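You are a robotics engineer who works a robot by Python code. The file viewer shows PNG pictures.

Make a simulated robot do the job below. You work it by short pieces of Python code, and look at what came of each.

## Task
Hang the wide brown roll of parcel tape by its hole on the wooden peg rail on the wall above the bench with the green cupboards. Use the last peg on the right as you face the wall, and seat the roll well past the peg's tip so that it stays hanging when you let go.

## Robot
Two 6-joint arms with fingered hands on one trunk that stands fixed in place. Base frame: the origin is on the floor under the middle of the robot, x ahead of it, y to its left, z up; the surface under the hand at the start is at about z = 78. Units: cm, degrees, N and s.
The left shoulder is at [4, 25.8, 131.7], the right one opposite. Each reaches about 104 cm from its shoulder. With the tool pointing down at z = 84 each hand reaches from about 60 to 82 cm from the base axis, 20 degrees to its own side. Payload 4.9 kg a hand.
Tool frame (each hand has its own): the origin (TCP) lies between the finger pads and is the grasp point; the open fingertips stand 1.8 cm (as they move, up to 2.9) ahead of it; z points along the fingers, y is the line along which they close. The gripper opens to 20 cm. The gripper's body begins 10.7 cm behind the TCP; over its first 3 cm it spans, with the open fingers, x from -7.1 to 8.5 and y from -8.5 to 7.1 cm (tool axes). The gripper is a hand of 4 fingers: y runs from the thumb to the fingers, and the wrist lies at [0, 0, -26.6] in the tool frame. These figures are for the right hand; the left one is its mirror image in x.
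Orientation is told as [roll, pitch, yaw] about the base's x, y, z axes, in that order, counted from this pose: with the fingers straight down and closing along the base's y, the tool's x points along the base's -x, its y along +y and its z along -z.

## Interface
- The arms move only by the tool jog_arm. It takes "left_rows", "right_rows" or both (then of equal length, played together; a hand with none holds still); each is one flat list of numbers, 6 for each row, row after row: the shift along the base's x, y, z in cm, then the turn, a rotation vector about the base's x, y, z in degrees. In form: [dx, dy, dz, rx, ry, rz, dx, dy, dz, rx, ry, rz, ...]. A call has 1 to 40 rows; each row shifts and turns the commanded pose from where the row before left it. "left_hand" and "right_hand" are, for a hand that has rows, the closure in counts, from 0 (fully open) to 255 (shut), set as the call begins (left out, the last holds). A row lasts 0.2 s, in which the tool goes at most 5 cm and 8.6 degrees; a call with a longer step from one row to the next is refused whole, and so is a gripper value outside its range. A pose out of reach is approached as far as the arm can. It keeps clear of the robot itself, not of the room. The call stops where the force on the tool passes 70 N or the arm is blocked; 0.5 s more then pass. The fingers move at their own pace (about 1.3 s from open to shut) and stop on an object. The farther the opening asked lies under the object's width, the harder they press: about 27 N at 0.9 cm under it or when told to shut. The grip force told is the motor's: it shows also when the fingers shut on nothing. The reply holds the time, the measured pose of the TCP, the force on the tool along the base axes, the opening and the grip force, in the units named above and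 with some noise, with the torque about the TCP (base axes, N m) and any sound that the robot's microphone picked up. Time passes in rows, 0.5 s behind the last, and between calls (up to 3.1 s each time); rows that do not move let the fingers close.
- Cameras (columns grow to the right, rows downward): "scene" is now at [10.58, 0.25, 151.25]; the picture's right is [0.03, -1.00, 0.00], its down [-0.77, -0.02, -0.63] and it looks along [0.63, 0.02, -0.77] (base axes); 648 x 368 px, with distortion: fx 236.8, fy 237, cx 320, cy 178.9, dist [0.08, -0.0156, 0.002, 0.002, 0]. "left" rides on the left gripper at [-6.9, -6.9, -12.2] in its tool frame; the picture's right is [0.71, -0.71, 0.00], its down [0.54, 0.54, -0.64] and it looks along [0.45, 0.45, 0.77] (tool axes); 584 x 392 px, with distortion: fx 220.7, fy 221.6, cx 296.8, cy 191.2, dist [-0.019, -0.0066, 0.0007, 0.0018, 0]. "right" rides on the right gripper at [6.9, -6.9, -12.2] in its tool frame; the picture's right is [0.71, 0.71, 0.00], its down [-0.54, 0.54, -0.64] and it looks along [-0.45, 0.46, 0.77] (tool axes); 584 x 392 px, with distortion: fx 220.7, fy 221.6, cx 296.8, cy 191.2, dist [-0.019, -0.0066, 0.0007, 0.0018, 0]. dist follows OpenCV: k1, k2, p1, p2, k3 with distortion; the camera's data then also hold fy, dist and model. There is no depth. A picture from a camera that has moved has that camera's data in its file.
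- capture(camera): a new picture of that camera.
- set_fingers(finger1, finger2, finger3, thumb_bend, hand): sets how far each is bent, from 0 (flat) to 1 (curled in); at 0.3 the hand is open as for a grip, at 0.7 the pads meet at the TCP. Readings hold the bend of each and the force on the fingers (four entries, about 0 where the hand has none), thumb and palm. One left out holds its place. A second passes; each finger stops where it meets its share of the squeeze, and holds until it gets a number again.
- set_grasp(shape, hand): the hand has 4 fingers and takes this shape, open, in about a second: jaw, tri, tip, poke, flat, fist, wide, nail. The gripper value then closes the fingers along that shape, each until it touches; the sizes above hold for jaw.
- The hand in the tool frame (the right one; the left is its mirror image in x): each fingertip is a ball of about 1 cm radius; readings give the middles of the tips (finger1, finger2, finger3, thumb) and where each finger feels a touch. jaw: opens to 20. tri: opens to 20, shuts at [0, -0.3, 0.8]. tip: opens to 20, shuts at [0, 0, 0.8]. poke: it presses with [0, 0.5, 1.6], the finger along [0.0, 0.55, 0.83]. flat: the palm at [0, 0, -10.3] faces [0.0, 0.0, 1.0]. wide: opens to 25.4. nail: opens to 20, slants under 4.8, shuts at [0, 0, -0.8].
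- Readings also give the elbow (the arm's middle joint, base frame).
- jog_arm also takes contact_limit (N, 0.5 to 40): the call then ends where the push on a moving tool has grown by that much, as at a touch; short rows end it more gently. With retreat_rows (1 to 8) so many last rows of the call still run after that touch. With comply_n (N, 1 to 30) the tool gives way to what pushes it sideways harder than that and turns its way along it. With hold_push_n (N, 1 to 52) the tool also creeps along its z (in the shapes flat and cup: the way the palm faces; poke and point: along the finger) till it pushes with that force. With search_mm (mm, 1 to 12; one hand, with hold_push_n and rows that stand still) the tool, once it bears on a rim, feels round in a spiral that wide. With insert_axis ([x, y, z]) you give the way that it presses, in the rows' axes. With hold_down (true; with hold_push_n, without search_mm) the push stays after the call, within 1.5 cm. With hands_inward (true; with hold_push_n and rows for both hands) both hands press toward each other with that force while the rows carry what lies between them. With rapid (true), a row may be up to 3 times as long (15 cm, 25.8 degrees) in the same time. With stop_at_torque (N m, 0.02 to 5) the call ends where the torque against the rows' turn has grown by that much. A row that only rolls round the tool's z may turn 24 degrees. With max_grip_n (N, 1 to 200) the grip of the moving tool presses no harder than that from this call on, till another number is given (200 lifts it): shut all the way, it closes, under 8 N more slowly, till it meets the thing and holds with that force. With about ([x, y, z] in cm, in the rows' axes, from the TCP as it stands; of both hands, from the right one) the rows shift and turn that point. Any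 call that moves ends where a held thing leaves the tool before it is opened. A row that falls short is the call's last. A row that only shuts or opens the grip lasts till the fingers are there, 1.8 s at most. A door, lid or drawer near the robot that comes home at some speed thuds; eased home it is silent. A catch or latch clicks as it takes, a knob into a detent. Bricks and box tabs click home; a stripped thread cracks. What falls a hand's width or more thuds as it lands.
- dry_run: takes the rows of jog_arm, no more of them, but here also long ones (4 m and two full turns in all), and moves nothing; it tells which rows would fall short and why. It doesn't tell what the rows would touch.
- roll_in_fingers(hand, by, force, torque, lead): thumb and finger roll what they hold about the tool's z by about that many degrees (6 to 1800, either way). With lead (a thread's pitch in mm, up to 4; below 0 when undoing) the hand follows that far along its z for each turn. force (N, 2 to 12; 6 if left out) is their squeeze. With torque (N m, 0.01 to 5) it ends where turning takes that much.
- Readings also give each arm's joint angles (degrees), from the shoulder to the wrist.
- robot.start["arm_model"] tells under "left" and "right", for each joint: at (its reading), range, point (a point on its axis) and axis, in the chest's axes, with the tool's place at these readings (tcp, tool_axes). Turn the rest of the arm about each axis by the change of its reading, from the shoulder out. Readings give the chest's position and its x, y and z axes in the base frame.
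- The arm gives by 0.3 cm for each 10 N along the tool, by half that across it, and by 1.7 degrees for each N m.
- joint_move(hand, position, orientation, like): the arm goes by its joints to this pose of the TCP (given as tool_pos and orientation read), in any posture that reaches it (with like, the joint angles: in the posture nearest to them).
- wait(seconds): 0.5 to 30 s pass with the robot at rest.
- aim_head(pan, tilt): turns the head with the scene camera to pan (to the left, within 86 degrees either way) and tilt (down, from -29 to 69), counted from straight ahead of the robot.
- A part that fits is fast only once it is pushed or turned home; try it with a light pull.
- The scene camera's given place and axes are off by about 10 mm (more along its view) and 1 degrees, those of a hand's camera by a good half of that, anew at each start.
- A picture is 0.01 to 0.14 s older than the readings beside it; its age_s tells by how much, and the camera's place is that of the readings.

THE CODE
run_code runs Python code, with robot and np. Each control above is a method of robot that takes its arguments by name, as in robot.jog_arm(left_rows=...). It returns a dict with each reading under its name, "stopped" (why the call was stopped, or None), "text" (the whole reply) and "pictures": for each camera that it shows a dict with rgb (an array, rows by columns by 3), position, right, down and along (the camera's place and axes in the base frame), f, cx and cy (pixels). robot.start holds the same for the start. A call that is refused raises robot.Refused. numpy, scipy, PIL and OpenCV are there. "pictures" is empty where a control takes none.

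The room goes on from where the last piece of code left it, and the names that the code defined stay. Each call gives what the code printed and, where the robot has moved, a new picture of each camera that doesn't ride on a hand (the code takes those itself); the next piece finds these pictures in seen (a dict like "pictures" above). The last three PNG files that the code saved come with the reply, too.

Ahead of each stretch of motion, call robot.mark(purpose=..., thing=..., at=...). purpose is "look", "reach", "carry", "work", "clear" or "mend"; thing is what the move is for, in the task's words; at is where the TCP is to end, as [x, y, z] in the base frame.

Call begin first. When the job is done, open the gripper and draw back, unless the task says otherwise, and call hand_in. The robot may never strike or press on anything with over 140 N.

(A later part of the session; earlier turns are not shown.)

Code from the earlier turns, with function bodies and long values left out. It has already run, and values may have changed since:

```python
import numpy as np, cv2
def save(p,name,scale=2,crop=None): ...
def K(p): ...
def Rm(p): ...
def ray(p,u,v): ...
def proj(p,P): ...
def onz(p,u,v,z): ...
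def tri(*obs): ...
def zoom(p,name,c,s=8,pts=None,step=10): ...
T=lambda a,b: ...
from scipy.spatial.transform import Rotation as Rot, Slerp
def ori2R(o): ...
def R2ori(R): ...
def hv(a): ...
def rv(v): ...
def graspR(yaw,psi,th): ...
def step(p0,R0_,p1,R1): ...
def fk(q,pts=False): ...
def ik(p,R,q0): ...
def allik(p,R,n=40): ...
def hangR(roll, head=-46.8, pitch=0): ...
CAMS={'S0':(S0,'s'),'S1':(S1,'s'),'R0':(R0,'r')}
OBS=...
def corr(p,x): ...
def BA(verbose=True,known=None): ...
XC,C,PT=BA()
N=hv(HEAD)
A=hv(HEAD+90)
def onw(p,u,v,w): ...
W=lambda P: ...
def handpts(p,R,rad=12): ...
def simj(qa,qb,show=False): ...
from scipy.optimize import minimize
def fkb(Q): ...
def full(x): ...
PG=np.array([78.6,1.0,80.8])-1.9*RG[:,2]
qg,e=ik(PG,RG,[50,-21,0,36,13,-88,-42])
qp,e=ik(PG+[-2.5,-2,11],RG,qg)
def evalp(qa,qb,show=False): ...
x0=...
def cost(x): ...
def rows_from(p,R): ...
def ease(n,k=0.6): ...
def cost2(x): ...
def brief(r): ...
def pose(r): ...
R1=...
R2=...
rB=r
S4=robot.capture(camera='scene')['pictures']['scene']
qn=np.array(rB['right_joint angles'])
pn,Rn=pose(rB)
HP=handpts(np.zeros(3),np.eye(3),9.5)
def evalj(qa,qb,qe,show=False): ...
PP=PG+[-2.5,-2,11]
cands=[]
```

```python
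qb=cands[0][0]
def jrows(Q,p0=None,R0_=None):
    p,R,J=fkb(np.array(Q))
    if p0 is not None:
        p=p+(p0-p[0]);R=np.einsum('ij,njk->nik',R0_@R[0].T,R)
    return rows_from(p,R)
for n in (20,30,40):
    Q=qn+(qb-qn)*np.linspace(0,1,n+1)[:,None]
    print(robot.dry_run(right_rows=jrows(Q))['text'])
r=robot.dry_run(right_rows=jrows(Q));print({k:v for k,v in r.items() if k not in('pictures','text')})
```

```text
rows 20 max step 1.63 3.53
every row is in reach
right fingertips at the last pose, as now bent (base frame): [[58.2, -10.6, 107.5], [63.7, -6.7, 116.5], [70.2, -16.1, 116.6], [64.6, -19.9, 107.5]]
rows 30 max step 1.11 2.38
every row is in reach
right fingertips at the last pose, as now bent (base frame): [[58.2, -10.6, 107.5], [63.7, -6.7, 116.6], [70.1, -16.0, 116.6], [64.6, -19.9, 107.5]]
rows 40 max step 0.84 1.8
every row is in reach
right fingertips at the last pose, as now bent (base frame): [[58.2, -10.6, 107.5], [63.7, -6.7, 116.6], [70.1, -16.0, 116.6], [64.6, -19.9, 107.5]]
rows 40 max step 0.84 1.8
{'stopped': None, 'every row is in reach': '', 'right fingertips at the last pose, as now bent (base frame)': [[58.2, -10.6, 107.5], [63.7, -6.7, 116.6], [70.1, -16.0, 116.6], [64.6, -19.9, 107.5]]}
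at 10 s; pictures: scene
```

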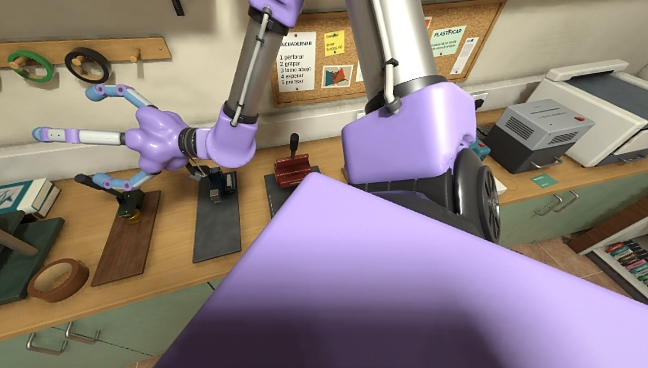

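```python
q=qn+(qb-qn)*0.54;p_,R_,J=fk(q,True);print(q,p_,J[3])
sols,_=allik(p_,R_,40)
for s in sols: print(s,evalj(qn,s,qp))
```

```text
[ -5.07  66.47   0.   127.91  90.78 -29.68 -53.52] [ 59.2  -22.94 115.49] [  5.95 -60.07 116.49]
[-24.17 113.55   0.   127.91  89.08  21.39 -52.75] {'L': 107.3675, 'rot': 134.3187, 'dev': 2.1914, 'sink': 0.0, 'wj': 67.7905, 'zj': 106.4746, 'wb': 57.7635}
[-24.17 113.54   0.   127.92 -80.14 -21.38 138.05] {'L': 215.5905, 'rot': 387.0404, 'dev': 18.5578, 'sink': 12.2491, 'wj': 67.7905, 'zj': 96.3802, 'wb': 57.7635}
[  -5.07   66.46    0.    127.92 -104.32   29.69  111.37] {'L': 171.3433, 'rot': 354.7414, 'dev': 21.0408, 'sink': 3.0719, 'wj': 67.7905, 'zj': 105.0355, 'wb': 57.7635}
[ -5.07  66.47   0.   127.91  90.78 -29.68 -53.52] {'L': 73.9773, 'rot': 107.3185, 'dev': 2.692, 'sink': 0.0, 'wj': 67.7905, 'zj': 106.4746, 'wb': 57.7635}
at 10 s; pictures: none, as the robot has not moved
```

```python
robot.mark(purpose="reach",thing="wide brown roll of parcel tape",at=[round(float(v),1) for v in p_])
try:
    r=robot.joint_move(hand='right',position=[float(v) for v in p_],orientation=[float(v) for v in R2ori(R_)],like=[float(v) for v in q]);brief(r)
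    R3=robot.capture(camera='right')['pictures']['right'];save(R3,'r3.png',2)
    S5=robot.capture(camera='scene')['pictures']['scene'];save(S5,'s5.png',3)
except robot.Refused as e: print('refused',e)
```

```text
stopped None t 15.0
tool_pos [59.28, -23.12, 115.63]
orientation [69.9, -43.6, -34.4]
force [-0.1, 0.1, 0.0]
torque [0.02, 0.03, -0.02]
opening 13.89
grip_force 0.1
bend [0.42, 0.42, 0.42, 0.43]
finger forces [0.1, 0.0, 0.0, 0.0, 0.0, 0.0]
fingertips [[8.04, -0.04, 0.83], [-0.01, 7.98, 0.74], [-8.02, -0.01, 0.74], [0.04, -8.06, 0.82]]
joint angles [-5.4, 66.7, 0.0, 127.9, 90.7, -28.8, -53.8]
elbow [5.76, -60.23, 116.66]
[]
at 15 s; pictures: scene, r3.png, s5.png
```

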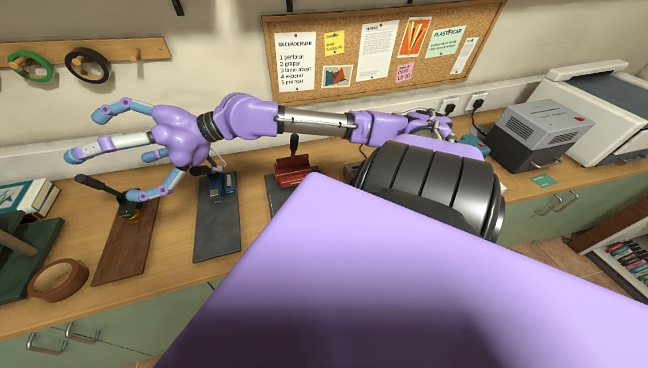

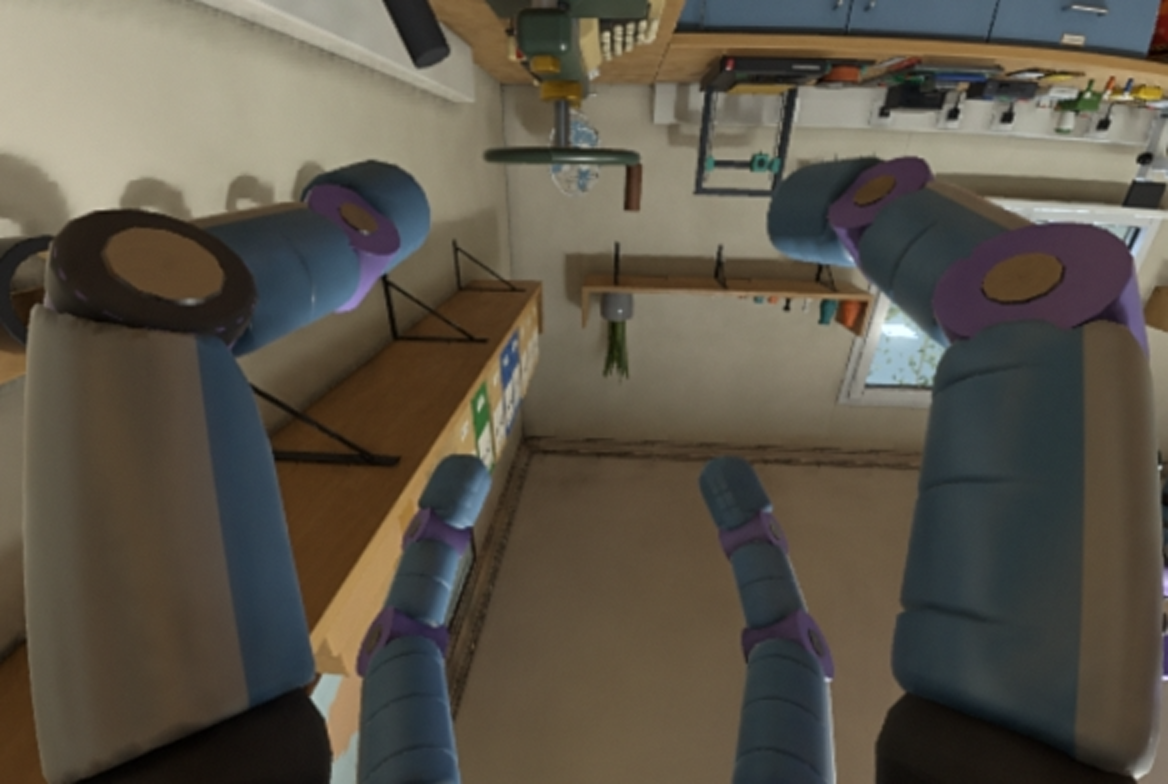

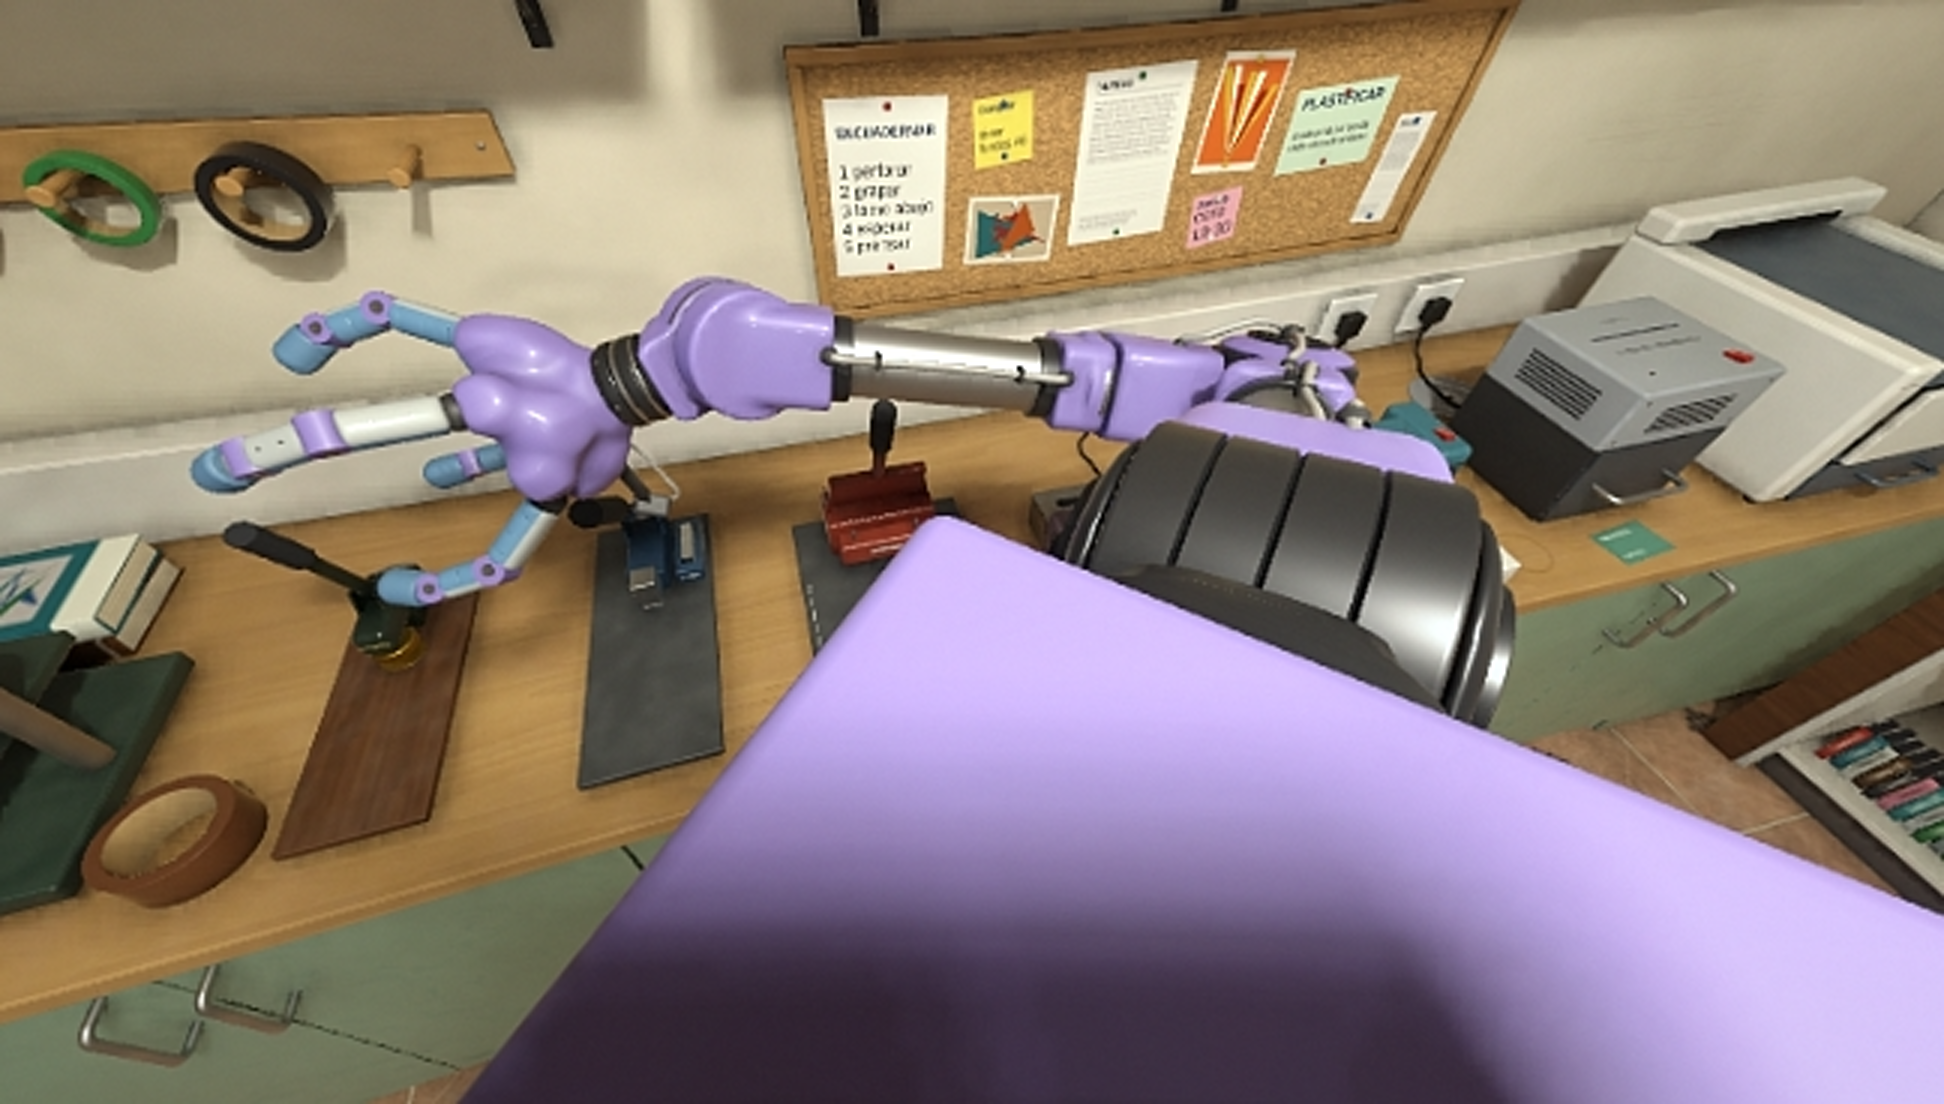

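```python
rC=r
zoom(R1,'a.png',(150,0,290,80),9)
zoom(R2,'b.png',(0,20,290,130),5)
zoom(S5,'c.png',(0,30,180,100),8)
```

```text
at 15 s; pictures: a.png, b.png, c.png
```

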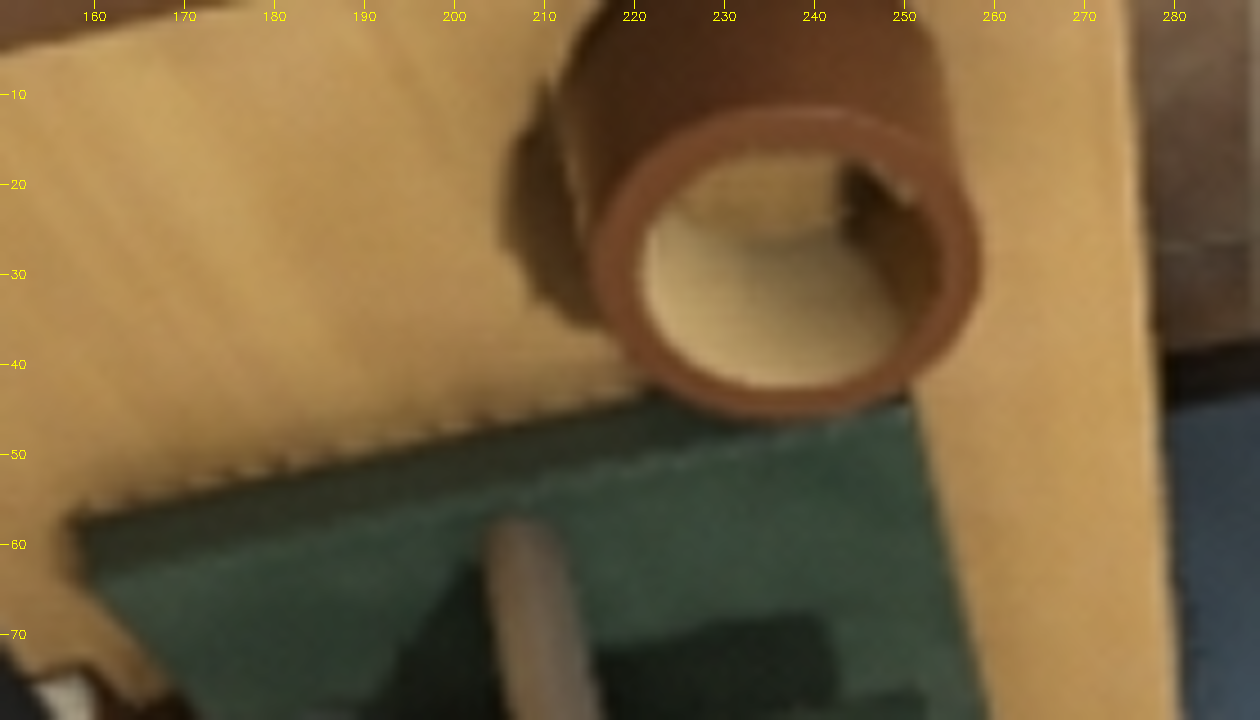

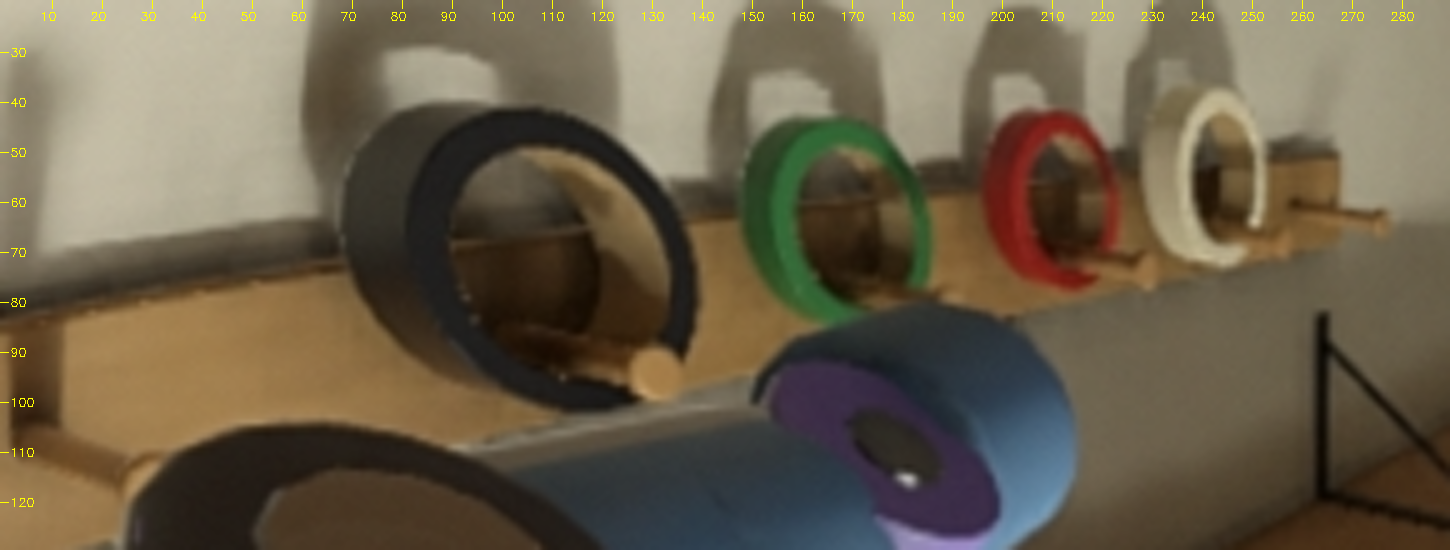

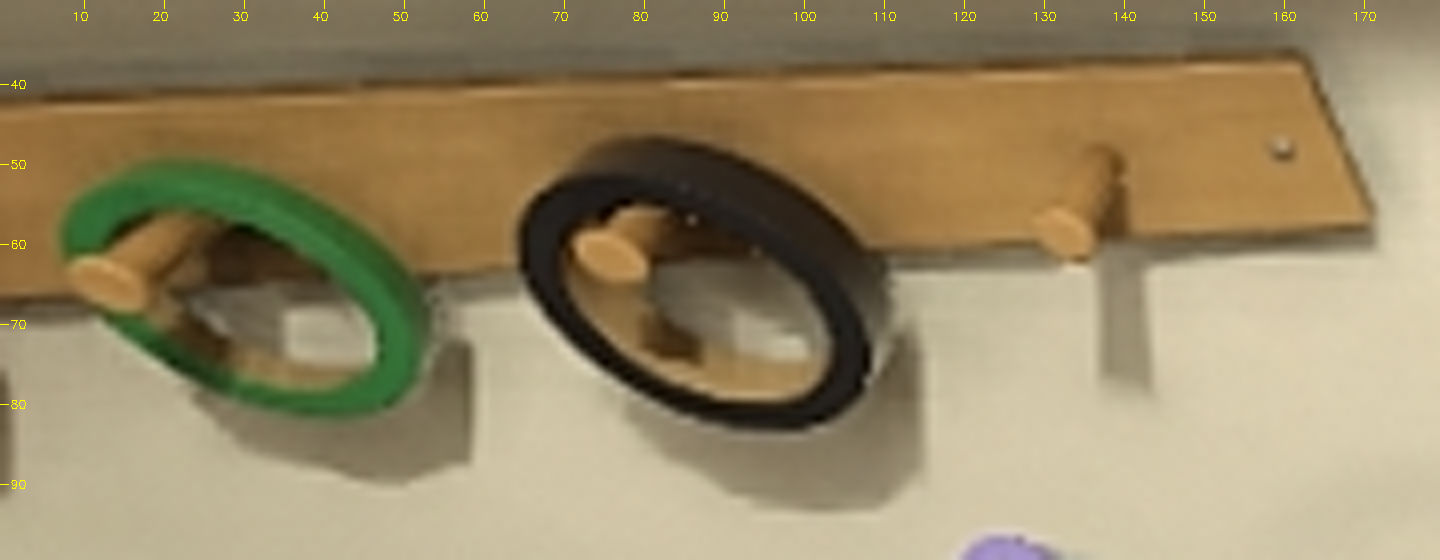

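```python
CAMS.update({'R1':(R1,'r'),'R2':(R2,'r'),'R3':(R3,'r'),'S5':(S5,'s')})
OBS['roll']['R1']=(237.5,29.7)
OBS['pb']['R1']=(160,64.3)
OBS['peg2'].update({'R2':(130.8,94.5),'S5':(75.8,61.5)})
OBS['peg']['S5']=(132.3,58.7)
OBS['g']['S5']=(13,65)
OBS['rd']['R2']=(228.8,73.8)
OBS['railT']['S5']=(162.5,37);OBS['railB']['S5']=(171,58)
OBS['root']={'S0':(504.7,41),'S1':(343.5,149.5),'S5':(137.5,49.8),'R2':(7,107.5)}
OBS['h1']['R3']=(216,28)
OBS['b1']['S5']=(91,286);OBS['b2']['S5']=(143,273);OBS['m1']['S5']=(193,262);OBS['m2']['S5']=(241,250)
XC,C,PT=BA()
for n in ('roll','peg','root','peg2','railT','h1','b1','pb'): print(n,W(PT[n]))
for z in (82.8,):
  for uv in [(215.3,29),(258.5,29),(237,11.3),(237,46.3),(221,29.5),(254.2,29.5)]: print(uv,onz(C['R1'],*uv,z))
```

```text
scene [ 0.74  0.33  1.29 -0.47 -0.69  0.98] hand [-0.03 -1.02  0.54  0.39 -0.36  0.39]
roll [79.16  0.96 82.11] sd [0.42 0.22 0.41] res [0.1, 0.3, 0.7, 0.1]
peg [ 87.81 -48.16 119.9 ] sd [0.38 0.25 0.2 ] res [0.4, 0.4, 0.2, 0.4]
peg2 [ 97.39 -39.02 119.92] sd [0.33 0.23 0.14] res [0.3, 0.3, 0.1, 0.1, 0.0]
railT [ 88.61 -59.97 122.42] sd [0.41 0.3  0.21] res [0.8, 0.4, 0.3, 0.1]
railB [ 88.23 -59.52 116.77] sd [0.41 0.31 0.23] res [0.1, 0.1, 0.2, 0.6]
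b1 [71.02 -1.6  79.35] sd [0.43 0.18 0.49] res [0.4, 0.6, 0.6, 0.3]
b2 [62.71 -9.85 79.14] sd [0.36 0.18 0.47] res [0.5, 0.5, 0.1, 0.8]
b3 [ 84.93 -32.37  79.09] sd [0.52 0.27 0.53] res [0.3, 0.5, 0.6]
h1 [ 79.17 -18.24 102.54] sd [0.31 0.19 0.15] res [0.6, 0.3, 0.5, 0.1]
m1 [ 52.49 -18.44  79.39] sd [0.28 0.18 0.43] res [0.7, 0.0, 0.3, 0.2]
m2 [ 42.79 -27.93  79.48] sd [0.22 0.2  0.41] res [1.2, 0.2, 0.4, 0.5]
m3 [ 67.75 -53.39  79.26] sd [0.36 0.31 0.49] res [0.5, 0.3, 0.9]
pb [100.19  -9.68  80.33] sd [0.68 0.25 0.55] res [0.3, 0.4, 2.4, 0.5]
h2 [ 58.64 -34.53 100.94] sd [0.24 0.21 0.27] res [0.4, 0.5, 0.1]
h3 [ 37.85 -54.62 107.71] sd [0.12 0.22 0.21] res [0.5, 0.9, 0.0]
g [106.67 -29.77 119.99] sd [0.55 0.24 0.25] res [0.7, 0.6, 0.3]
rd [116.06 -20.64 119.88] sd [0.52 0.25 0.2 ] res [0.2, 0.4, 0.3]
k1 [ 56.1  -57.08  79.32] sd [0.27 0.3  0.45] res [0.6, 0.4, 0.2]
k2 [ 35.02 -35.46  79.57] sd [0.2  0.22 0.43] res [0.0, 0.0]
root [ 93.18 -53.46 119.74] sd [0.4  0.35 0.15] res [1.4, 1.2, 0.2, 0.2]
S1 [-1.93  1.99]
S1 [1.21 1.19]
S1 [0.93 1.39]
S1 [-0.49  1.49]
S0 [3.23 1.24]
S0 [0.53 1.76]
S0 [1.29 1.6 ]
R0 [-19.25   4.06]
R0 [-3.04 -3.22]
R0 [ 2.98 -2.71]
R0 [12.72  0.73]
roll [54.6  57.32 82.11]
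peg [ 95.79  29.21 119.9 ]
root [103.33  29.35 119.74]
peg2 [ 95.94  42.45 119.92]
railT [104.81  21.54 122.42]
h1 [ 68.35  43.92 102.54]
b1 [50.75 49.71 79.35]
pb [76.9  64.95 80.33]
(215.3, 29) [80.82 -3.88 82.8 ]
(258.5, 29) [76.   4.5 82.8]
(237, 11.3) [74.57 -2.12 82.8 ]
(237, 46.3) [83.04  2.97 82.8 ]
(221, 29.5) [80.34 -2.76 82.8 ]
(254.2, 29.5) [76.63  3.72 82.8 ]
at 15 s; pictures: none, as the robot has not moved
```

```python
def B(w,a,z): return w*N+a*A+np.array([0,0,z])
OBST={'eye':(np.array([79.2,-18.2,102.5]),B(75,43.8,86),1.4),'blue':(np.array([58.6,-34.5,101]),B(80,17.8,88),1.6),'red':(np.array([37.85,-54.6,107.7]),B(72,-11,90),1.8),
'pillar':(B(65,67.5,80),B(65,67.5,96),1.4),'beam':(B(65.5,68.5,93),B(65.5,95,93),3.8),'wheel':(B(65.5,83,104),B(65.5,83,105),11.5)}
def handmodel(rad):
    L=[]
    for a in np.arange(4)*np.pi/2:
        for r_,z,s in ((rad,.8,1.1),(rad+1,-2,1.2),(9.2,-4.8,1.3),(7.5,-8,1.2)): L.append([r_*np.cos(a),r_*np.sin(a),z,s])
    L+=[[0,0,-14,8.8],[0,0,-21,5],[0,0,-27,7],[7.7,-7.7,-13.3,3]]
    return np.array(L)
def clear(p,R,rad=8,J=None):
    Hm=handmodel(rad);H=Hm[:,:3]@R.T+p;s=Hm[:,3];out={}
    if J is not None:
        F=J[3]+(J[5]-J[3])*np.linspace(0,1,8)[:,None];H=np.vstack([H,F]);s=np.r_[s,9,7,[6]*6]
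    for k,(a,b,r_) in OBST.items():
        t=np.clip((H-a)@(b-a)/((b-a)@(b-a)),0,1);out[k]=(np.linalg.norm(H-a-t[:,None]*(b-a),axis=1)-s-r_).min()
    out['bench']=(H[:,2]-s-78).min()
    return out
qc=np.array(rC['right_joint angles']);pc,Rc=pose(rC)
RG=graspR(-5,20,15);PG=np.array([78.8,0.7,80.8])-0.8*RG[:,2];print(PG,ik(PG,RG,qg))
PP=PG+[-2.8,-1.5,10.5];qp,e=ik(PP,RG,qp);print(PP,qp,e)
def bez(pts,t):
    pts=[np.array(x,float) for x in pts]
    from math import comb
    n=len(pts)-1;return sum(comb(n,i)*np.outer(t**i*(1-t)**(n-i),pts[i]) for i in range(n+1))
Q=bez([qc,[14,15,0,127,76,-98,-30],[24,-18,0,112,50,-120,-25],qp],np.linspace(0,1,15))
p,R,J=fkb(Q)
for i in range(len(Q)): print(Q[i].round(),p[i],'el',W(J[i,3]).round(),{k:round(float(v),1) for k,v in clear(p[i],R[i],8,J[i]).items()})
print({k:round(float(v),1) for k,v in clear(PG,RG).items()})
```

```text
[78.61  0.63 81.57] (array([ 54.52, -19.11,   0.  ,  29.  ,  13.83, -83.15, -44.58]), np.float64(3.517889331058329e-13))
[75.81 -0.87 92.07] [  45.99  -21.78    0.     58.33   22.6  -110.92  -37.  ] 3.290414631184471e-13
[ -5.  67.   0. 128.  91. -29. -54.] [ 59.22 -22.99 115.49] el [ 47. -38. 117.] {'eye': 18.0, 'blue': 6.8, 'red': 9.5, 'pillar': 41.8, 'beam': 41.4, 'wheel': 44.4, 'bench': 27.2}
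[ -1.  56.   0. 127.  87. -43. -49.] [ 59.59 -21.95 114.18] el [ 45. -35. 111.] {'eye': 17.0, 'blue': 6.1, 'red': 9.0, 'pillar': 40.7, 'beam': 40.3, 'wheel': 42.9, 'bench': 23.6}
[  2.  46.   0. 127.  84. -56. -45.] [ 60.57 -21.09 113.  ] el [ 43. -31. 106.] {'eye': 15.8, 'blue': 5.7, 'red': 8.8, 'pillar': 39.5, 'beam': 39.0, 'wheel': 41.2, 'bench': 18.7}
[  6.  36.   0. 125.  80. -67. -41.] [ 62.01 -20.33 111.88] el [ 42. -26. 102.] {'eye': 14.4, 'blue': 5.5, 'red': 9.3, 'pillar': 38.1, 'beam': 37.5, 'wheel': 39.3, 'bench': 15.0}
[  9.  27.   0. 123.  76. -77. -38.] [ 63.72 -19.56 110.73] el [ 40. -21.  99.] {'eye': 12.8, 'blue': 5.7, 'red': 10.8, 'pillar': 36.0, 'beam': 35.9, 'wheel': 37.3, 'bench': 12.4}
[ 13.  19.   0. 120.  71. -86. -35.] [ 65.55 -18.62 109.47] el [ 38. -16.  98.] {'eye': 11.1, 'blue': 6.2, 'red': 13.0, 'pillar': 33.5, 'beam': 33.6, 'wheel': 34.6, 'bench': 10.9}
[ 16.  11.   0. 117.  66. -93. -33.] [ 67.39 -17.4  108.07] el [ 36. -11.  97.] {'eye': 8.9, 'blue': 6.4, 'red': 15.7, 'pillar': 30.6, 'beam': 30.8, 'wheel': 31.6, 'bench': 10.4}
[ 19.   4.   0. 113.  61. -99. -32.] [ 69.14 -15.8  106.52] el [34. -6. 98.] {'eye': 6.1, 'blue': 7.2, 'red': 18.9, 'pillar': 27.4, 'beam': 27.5, 'wheel': 28.6, 'bench': 10.6}
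[  23.   -2.    0.  108.   56. -104.  -31.] [ 70.75 -13.79 104.83] el [33. -2. 98.] {'eye': 3.6, 'blue': 8.6, 'red': 22.0, 'pillar': 24.1, 'beam': 24.3, 'wheel': 25.6, 'bench': 11.5}
[  26.   -7.    0.  102.   51. -108.  -31.] [ 72.16 -11.43 103.04] el [ 31.   2. 100.] {'eye': 2.6, 'blue': 10.6, 'red': 25.3, 'pillar': 20.8, 'beam': 20.6, 'wheel': 22.7, 'bench': 12.8}
[  30.  -12.    0.   95.   46. -111.  -31.] [ 73.35  -8.82 101.14] el [ 31.   5. 101.] {'eye': 3.9, 'blue': 13.0, 'red': 28.2, 'pillar': 17.1, 'beam': 16.9, 'wheel': 20.2, 'bench': 14.4}
[  33.  -15.    0.   88.   40. -112.  -32.] [74.31 -6.17 99.14] el [ 30.   8. 103.] {'eye': 5.7, 'blue': 15.5, 'red': 29.7, 'pillar': 13.5, 'beam': 13.3, 'wheel': 18.1, 'bench': 15.9}
[  37.  -18.    0.   79.   34. -113.  -33.] [75.03 -3.73 96.99] el [ 30.  10. 105.] {'eye': 5.8, 'blue': 18.0, 'red': 31.0, 'pillar': 10.5, 'beam': 10.1, 'wheel': 15.9, 'bench': 14.5}
[  41.  -21.    0.   69.   28. -112.  -35.] [75.52 -1.84 94.64] el [ 30.  12. 108.] {'eye': 6.6, 'blue': 20.1, 'red': 31.8, 'pillar': 8.6, 'beam': 7.7, 'wheel': 14.2, 'bench': 12.6}
[  46.  -22.    0.   58.   23. -111.  -37.] [75.81 -0.87 92.07] el [ 30.  14. 110.] {'eye': 7.5, 'blue': 21.7, 'red': 32.4, 'pillar': 7.4, 'beam': 6.4, 'wheel': 13.1, 'bench': 10.3}
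{'eye': 9.3, 'blue': 25.3, 'red': 52.1, 'pillar': 4.4, 'beam': 4.7, 'wheel': 13.1, 'bench': -0.2}
at 15 s; pictures: none, as the robot has not moved
```

```python
RG=graspR(-7,30,13.5);PG=np.array([78.8,0.7,80.8])-0.8*RG[:,2];qg,e=ik(PG,RG,qg);print(PG,qg,e)
PP=PG+[-2.2,-1.3,9.5];qp,e=ik(PP,RG,qp);print(PP,qp,e)
tt=np.linspace(0,1,21)
def c(x):
    Q=bez([qc,full(x[:6]),full(x[6:]),qp],tt);p,R,J=fkb(Q)
    Ln=np.linalg.norm(np.diff(p,axis=0),axis=1).sum();rot=np.degrees(Rot.from_matrix(R[1:]@R[:-1].transpose(0,2,1)).magnitude()).sum()
    pen=sum(max(6-v,0)**2 for i in range(len(Q)) for v in clear(p[i],R[i],8,J[i]).values())
    pen+=(np.maximum(-21.3-Q[:,1],0)**2).sum()*3+(np.maximum(-125-Q[:,5],0)**2).sum()+(np.maximum(Q[:,3]-132,0)**2).sum()
    return Ln+.2*rot+pen+1e-3*((x-x0)**2).sum()
x0=np.array([14,15,127,76,-98,-30,24,-18,112,50,-120,-25.])
s=minimize(c,x0,method='SLSQP',options=dict(maxiter=60,eps=.02))
CP=[qc,full(s.x[:6]),full(s.x[6:]),qp]
Q=bez(CP,ease(22,.6));p,R,J=fkb(Q)
for i in range(0,len(Q),2): print(Q[i].round(),p[i],'el',W(J[i,3]).round(),{k:round(float(v),1) for k,v in clear(p[i],R[i],8,J[i]).items()})
def blend(p,R,p0,R0_):
    n=len(p);w=1-np.linspace(0,1,n);dp=p0-p[0];dr=Rot.from_matrix(R0_@R[0].T).as_rotvec()
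    return p+w[:,None]*dp,Rot.from_rotvec(w[:,None]*dr).as_matrix()@R
print('start diff',pc-p[0],p_-pc)
rows2=rows_from(*blend(p,R,pc,Rc))
print(robot.dry_run(right_rows=rows2)['text'])
```

```text
[78.64  0.61 81.58] [ 59.32 -17.99   0.    21.07  17.28 -81.2  -43.7 ] 4.7101863034648394e-14
[76.44 -0.69 91.08] [  49.16  -20.08    0.     52.26   25.96 -109.41  -34.86] 8.879734750603043e-14
[ -5.  67.   0. 128.  91. -29. -54.] [ 59.22 -22.99 115.49] el [ 47. -38. 117.] {'eye': 18.0, 'blue': 6.8, 'red': 9.5, 'pillar': 41.8, 'beam': 41.4, 'wheel': 44.4, 'bench': 27.2}
[ -2.  57.   0. 127.  89. -39. -52.] [ 59.8  -22.25 114.61] el [ 46. -35. 111.] {'eye': 17.0, 'blue': 6.3, 'red': 8.7, 'pillar': 40.7, 'beam': 40.3, 'wheel': 43.2, 'bench': 24.4}
[  2.  45.   0. 126.  85. -53. -49.] [ 60.83 -20.73 113.23] el [ 43. -31. 105.] {'eye': 15.2, 'blue': 6.0, 'red': 8.5, 'pillar': 38.8, 'beam': 38.3, 'wheel': 40.9, 'bench': 18.2}
[  7.  30.   0. 124.  80. -69. -46.] [ 62.39 -18.47 111.43] el [ 40. -23. 100.] {'eye': 12.8, 'blue': 6.5, 'red': 10.2, 'pillar': 36.1, 'beam': 35.6, 'wheel': 37.6, 'bench': 13.1}
[ 11.  16.   0. 121.  74. -85. -44.] [ 64.37 -15.85 109.22] el [ 36. -15.  97.] {'eye': 10.4, 'blue': 6.6, 'red': 14.1, 'pillar': 32.3, 'beam': 32.4, 'wheel': 33.6, 'bench': 10.2}
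[ 16.   4.   0. 116.  66. -99. -41.] [ 66.49 -13.14 106.55] el [33. -7. 97.] {'eye': 8.3, 'blue': 7.7, 'red': 19.2, 'pillar': 27.5, 'beam': 27.5, 'wheel': 29.3, 'bench': 9.8}
[  21.   -6.    0.  108.   58. -109.  -39.] [ 68.55 -10.33 103.49] el [30. -1. 98.] {'eye': 6.0, 'blue': 9.6, 'red': 24.4, 'pillar': 22.3, 'beam': 22.3, 'wheel': 25.1, 'bench': 11.2}
[  27.  -13.    0.   98.   50. -115.  -38.] [ 70.54  -7.38 100.3 ] el [ 29.   4. 101.] {'eye': 6.2, 'blue': 12.2, 'red': 28.9, 'pillar': 17.2, 'beam': 17.0, 'wheel': 21.1, 'bench': 13.6}
[  33.  -17.    0.   86.   42. -117.  -37.] [72.47 -4.57 97.29] el [ 29.   8. 103.] {'eye': 6.3, 'blue': 15.4, 'red': 30.6, 'pillar': 12.8, 'beam': 12.4, 'wheel': 17.9, 'bench': 14.5}
[  39.  -19.    0.   73.   35. -115.  -36.] [74.22 -2.39 94.65] el [ 30.  11. 106.] {'eye': 6.0, 'blue': 18.4, 'red': 31.1, 'pillar': 9.8, 'beam': 8.9, 'wheel': 15.4, 'bench': 12.6}
[  45.  -20.    0.   61.   30. -112.  -35.] [75.59 -1.14 92.53] el [ 31.  13. 109.] {'eye': 6.4, 'blue': 20.7, 'red': 31.2, 'pillar': 7.9, 'beam': 6.8, 'wheel': 13.7, 'bench': 10.9}
[  49.  -20.    0.   52.   26. -109.  -35.] [76.44 -0.69 91.08] el [ 32.  14. 111.] {'eye': 6.8, 'blue': 22.0, 'red': 31.2, 'pillar': 6.7, 'beam': 5.6, 'wheel': 12.8, 'bench': 9.7}
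start diff [ 0.06 -0.13  0.14] [-0.08  0.18 -0.14]
rows 22 max step 2.4 4.66
right hand would fall short: row 14, 15, 16, 17, 18, 19, 20, 21, 22 (row 14: the arm would meet the robot's body; short by 0.8 cm and 1.0 degrees; no clear posture reaches the last pose from here; it does with the tool turned by [15.0, -2.0, 3.0] degrees about the base axes)
right fingertips at the last pose, as now bent (base frame): [[68.7, 0.6, 88.7], [77.4, 7.4, 91.3], [84.3, -1.5, 91.6], [75.7, -8.3, 89.1]]
at 15 s; pictures: scene
```

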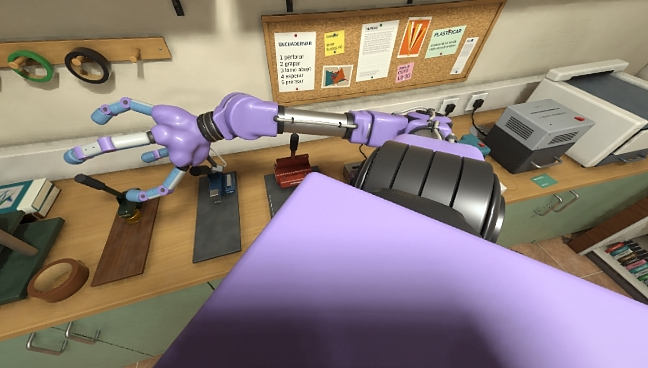

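```python
import re
def firstshort(Q):
    p,R,J=fkb(np.array(Q,float));p[0]=pc;R[0]=Rc;out=[]
    for i in range(1,len(p)): out+=step(p[i-1],R[i-1],p[i],R[i])
    t=robot.dry_run(right_rows=[float(v) for v in out])['text'].split('\n')[0]
    m=re.search(r'short: row (\d+)',t);return (int(m.group(1)) if m else None),t
for j1,j4 in ((20,110),(30,90),(40,70),(45,60),(50,50),(55,35),(60,25),(65,25),(70,25)):
    qm=np.array([j1,-4,0,j4,30,-90,-40.])
    Q=list(qc+(qm-qc)*np.linspace(0,1,11)[:,None])
    for j2 in np.arange(-5,-23.1,-.75): q=qm.copy();q[1]=j2;Q.append(q)
    k,t=firstshort(Q);print(j1,j4,None if k is None else Q[k][1],t[t.find('('):][:90])
```

```text
20 110 -10.25 (row 18: the arm would meet the robot's body; short by 0.5 cm and 1.0 degrees; no clear po
30 90 -13.25 (row 22: the arm would meet the robot's body; short by 0.3 cm and 0.0 degrees; no clear po
40 70 -16.25 (row 26: the arm would meet the robot's body; short by 0.5 cm and 0.0 degrees; no clear po
45 60 -17.75 (row 28: the arm would meet the robot's body; short by 0.6 cm and 0.0 degrees; no clear po
50 50 -19.25 (row 30: the arm would meet the robot's body; short by 1.0 cm and 1.0 degrees; no clear po
55 35 -20.0 (row 31: the arm would meet the robot's body; short by 0.8 cm and 0.0 degrees; no clear po
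60 25 -21.5 (row 33: the arm would meet the robot's body; short by 1.1 cm and 1.0 degrees; no clear po
65 25 -22.25 (row 34: the arm would meet the robot's body; short by 0.6 cm and 0.0 degrees; no clear po
70 25 -23.0 (row 35: the arm would meet the robot's body; short by 0.6 cm and 0.0 degrees; no clear po
at 15 s; pictures: scene
```

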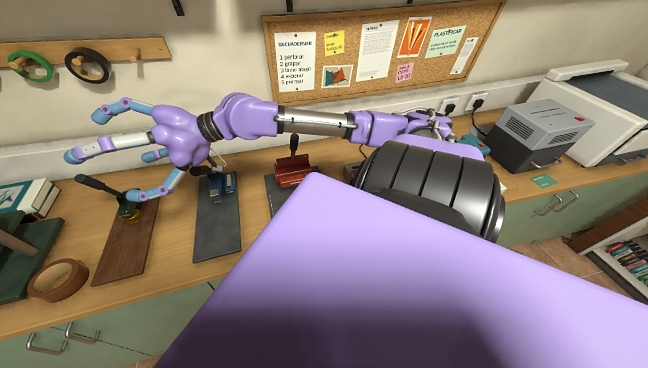

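```python
def j2min(j1): return np.interp(j1,[0,20,30,40,45,50,55,60,65,70],[-3,-9.3,-12.4,-15.4,-16.9,-18.1,-19.2,-20.2,-21.3,-22.1])
for d,psi,th in (([-1,-1,9],30,13.5),([-.5,-1.5,9],35,13.5),([-1,-1.3,9],48,16),([-1,-1.5,9],42,14),([0,-1.5,9],40,14),([-1,-2,9],40,14)):
    R=graspR(-7,psi,th);q,e=ik(PG+d,R,qp);_,_,J=fk(q,True)
    print(d,psi,th,q,'margin',round(q[1]-j2min(q[0]),1),{k:round(float(v),1) for k,v in clear(PG+d,R,8,J).items()})
RP=graspR(-7,42,14);PP=PG+[-1,-1.5,9];qp,e=ik(PP,RP,qp)
def pathcost(CP,cl=5,rad=8):
    Q=bez(CP,tt);p,R,J=fkb(Q)
    Ln=np.linalg.norm(np.diff(p,axis=0),axis=1).sum();rot=np.degrees(Rot.from_matrix(R[1:]@R[:-1].transpose(0,2,1)).magnitude()).sum()
    pen=sum(max(cl-v,0)**2 for i in range(len(Q)) for v in clear(p[i],R[i],rad,J[i]).values())
    pen+=(np.maximum(j2min(Q[:,0])+1-Q[:,1],0)**2).sum()*5+(np.maximum(-128-Q[:,5],0)**2).sum()+(np.maximum(Q[:,3]-132,0)**2).sum()
    return Ln+.2*rot+pen
s=minimize(lambda x:pathcost([qc,full(x[:6]),full(x[6:]),qp])+1e-3*((x-x0)**2).sum(),x0,method='SLSQP',options=dict(maxiter=80,eps=.02))
CP=[qc,full(s.x[:6]),full(s.x[6:]),qp]
Q=bez(CP,ease(22,.6));p,R,J=fkb(Q)
for i in range(0,len(Q),2): print(Q[i].round(),p[i],'m',round(Q[i,1]-j2min(Q[i,0]),1),{k:round(float(v),1) for k,v in clear(p[i],R[i],8,J[i]).items()})
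rows2=rows_from(*blend(p,R,pc,Rc))
print(robot.dry_run(right_rows=rows2+step(PP,RP,PG,RG))['text'])
```

```text
[-1, -1, 9] 30 13.5 [  52.13  -19.47    0.     46.54   25.12 -105.45  -35.98] margin -0.9 {'eye': 6.6, 'blue': 22.2, 'red': 30.9, 'pillar': 5.5, 'beam': 4.3, 'wheel': 11.8, 'bench': 9.2}
[-0.5, -1.5, 9] 35 13.5 [  53.6   -18.33    0.     44.35   27.08 -104.79  -36.58] margin 0.6 {'eye': 5.8, 'blue': 21.5, 'red': 30.2, 'pillar': 5.2, 'beam': 3.9, 'wheel': 11.7, 'bench': 9.3}
[-1, -1.3, 9] 48 16 [  51.64  -17.24    0.     47.72   32.15 -105.94  -37.11] margin 1.2 {'eye': 5.1, 'blue': 20.3, 'red': 29.4, 'pillar': 5.6, 'beam': 4.4, 'wheel': 12.3, 'bench': 8.9}
[-1, -1.5, 9] 42 14 [  52.57  -17.9     0.     46.21   29.64 -106.32  -36.35] margin 0.8 {'eye': 5.5, 'blue': 21.0, 'red': 29.9, 'pillar': 5.6, 'beam': 4.4, 'wheel': 12.2, 'bench': 9.2}
[0, -1.5, 9] 40 14 [  55.04  -17.54    0.     41.96   28.6  -103.41  -37.36] margin 1.7 {'eye': 5.3, 'blue': 21.0, 'red': 29.8, 'pillar': 4.7, 'beam': 3.5, 'wheel': 11.4, 'bench': 9.3}
[-1, -2, 9] 40 14 [  51.99  -17.74    0.     47.29   29.4  -106.7   -36.48] margin 0.8 {'eye': 5.1, 'blue': 20.7, 'red': 29.8, 'pillar': 5.8, 'beam': 4.6, 'wheel': 12.5, 'bench': 9.3}
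[ -5.  67.   0. 128.  91. -29. -54.] [ 59.22 -22.99 115.49] m 69.7 {'eye': 18.0, 'blue': 6.8, 'red': 9.5, 'pillar': 41.8, 'beam': 41.4, 'wheel': 44.4, 'bench': 27.2}
[ -2.  58.   0. 127.  89. -39. -51.] [ 59.71 -22.25 114.58] m 60.7 {'eye': 17.1, 'blue': 6.3, 'red': 8.8, 'pillar': 40.8, 'beam': 40.4, 'wheel': 43.2, 'bench': 24.6}
[  2.  46.   0. 126.  86. -54. -48.] [ 60.77 -20.95 113.26] m 49.3 {'eye': 15.4, 'blue': 5.9, 'red': 8.5, 'pillar': 39.1, 'beam': 38.6, 'wheel': 41.1, 'bench': 18.7}
[  8.  32.   0. 123.  82. -71. -44.] [ 62.49 -19.08 111.62] m 37.4 {'eye': 13.2, 'blue': 6.3, 'red': 9.6, 'pillar': 36.6, 'beam': 36.0, 'wheel': 37.8, 'bench': 13.7}
[ 14.  19.   0. 119.  77. -88. -40.] [ 64.77 -16.78 109.77] m 26.0 {'eye': 10.5, 'blue': 6.3, 'red': 12.9, 'pillar': 32.6, 'beam': 32.7, 'wheel': 33.8, 'bench': 11.1}
[  20.    7.    0.  113.   72. -103.  -37.] [ 67.35 -14.14 107.7 ] m 16.4 {'eye': 8.0, 'blue': 7.0, 'red': 17.5, 'pillar': 27.6, 'beam': 27.7, 'wheel': 29.2, 'bench': 11.0}
[  27.   -2.    0.  104.   66. -114.  -34.] [ 69.96 -11.19 105.39] m 9.2 {'eye': 5.9, 'blue': 8.9, 'red': 22.4, 'pillar': 22.2, 'beam': 22.3, 'wheel': 24.3, 'bench': 12.9}
[  34.   -9.    0.   93.   59. -120.  -33.] [ 72.41  -8.06 102.75] m 4.5 {'eye': 5.5, 'blue': 11.8, 'red': 25.7, 'pillar': 16.7, 'beam': 16.8, 'wheel': 19.8, 'bench': 15.7}
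[  40.  -13.    0.   80.   50. -121.  -33.] [74.5  -5.12 99.7 ] m 2.0 {'eye': 4.9, 'blue': 15.1, 'red': 27.4, 'pillar': 11.8, 'beam': 11.7, 'wheel': 16.2, 'bench': 16.7}
[  45.  -16.    0.   67.   42. -117.  -34.] [76.09 -2.84 96.34] m 1.1 {'eye': 4.5, 'blue': 18.2, 'red': 28.6, 'pillar': 8.2, 'beam': 7.6, 'wheel': 13.8, 'bench': 14.0}
[  49.  -17.    0.   55.   35. -111.  -35.] [77.11 -1.48 93.1 ] m 0.8 {'eye': 4.9, 'blue': 20.3, 'red': 29.4, 'pillar': 6.5, 'beam': 5.4, 'wheel': 12.6, 'bench': 11.3}
[  53.  -18.    0.   46.   30. -106.  -36.] [77.64 -0.89 90.58] m 0.8 {'eye': 5.5, 'blue': 21.0, 'red': 29.9, 'pillar': 5.6, 'beam': 4.4, 'wheel': 12.2, 'bench': 9.2}
rows 22 max step 2.4 4.46
every row is in reach
right fingertips at the last pose, as now bent (base frame): [[70.9, 1.9, 79.2], [79.5, 8.8, 81.8], [86.5, -0.1, 82.1], [77.9, -7.0, 79.6]]
at 15 s; pictures: scene
```

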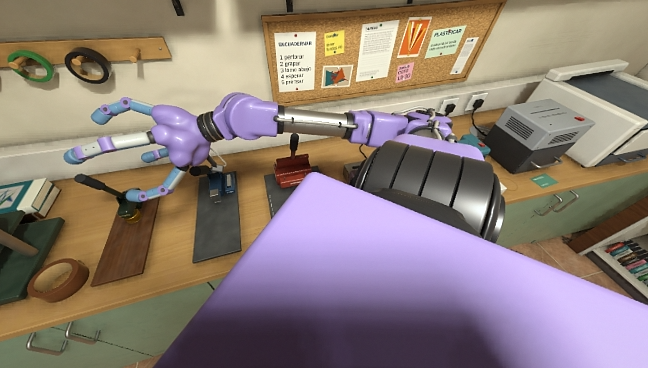

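```python
robot.mark(purpose="look",thing="wide brown roll of parcel tape",at=rC['right_tool_pos'])
robot.aim_head(pan=-18,tilt=33)
robot.mark(purpose="reach",thing="wide brown roll of parcel tape",at=[round(float(v),1) for v in PP])
r=robot.jog_arm(right_rows=rows2,right_hand=90);brief(r);rD=r
R4=robot.capture(camera='right')['pictures']['right'];save(R4,'r4.png',2)
S6=robot.capture(camera='scene')['pictures']['scene'];save(S6,'s6.png',3)
```

```text
stopped None t 21.4
tool_pos [77.68, -0.7, 90.42]
orientation [10.6, -8.7, -7.4]
force [0.0, 1.5, 0.0]
torque [0.01, 0.04, -0.02]
opening 12.89
grip_force 0.1
bend [0.44, 0.44, 0.44, 0.44]
finger forces [0.1, 0.0, 0.0, 0.0, 0.0, 0.0]
fingertips [[7.36, 0.01, 0.82], [0.02, 7.38, 0.84], [-7.39, 0.0, 0.8], [-0.02, -7.35, 0.78]]
joint angles [53.3, -17.8, 0.0, 44.6, 29.9, -105.9, -36.7]
elbow [34.79, -14.33, 113.14]
["right joints allow a turn about the tool's z of: [200.0, -130.0]"]
at 21 s; pictures: scene, r4.png, s6.png
```

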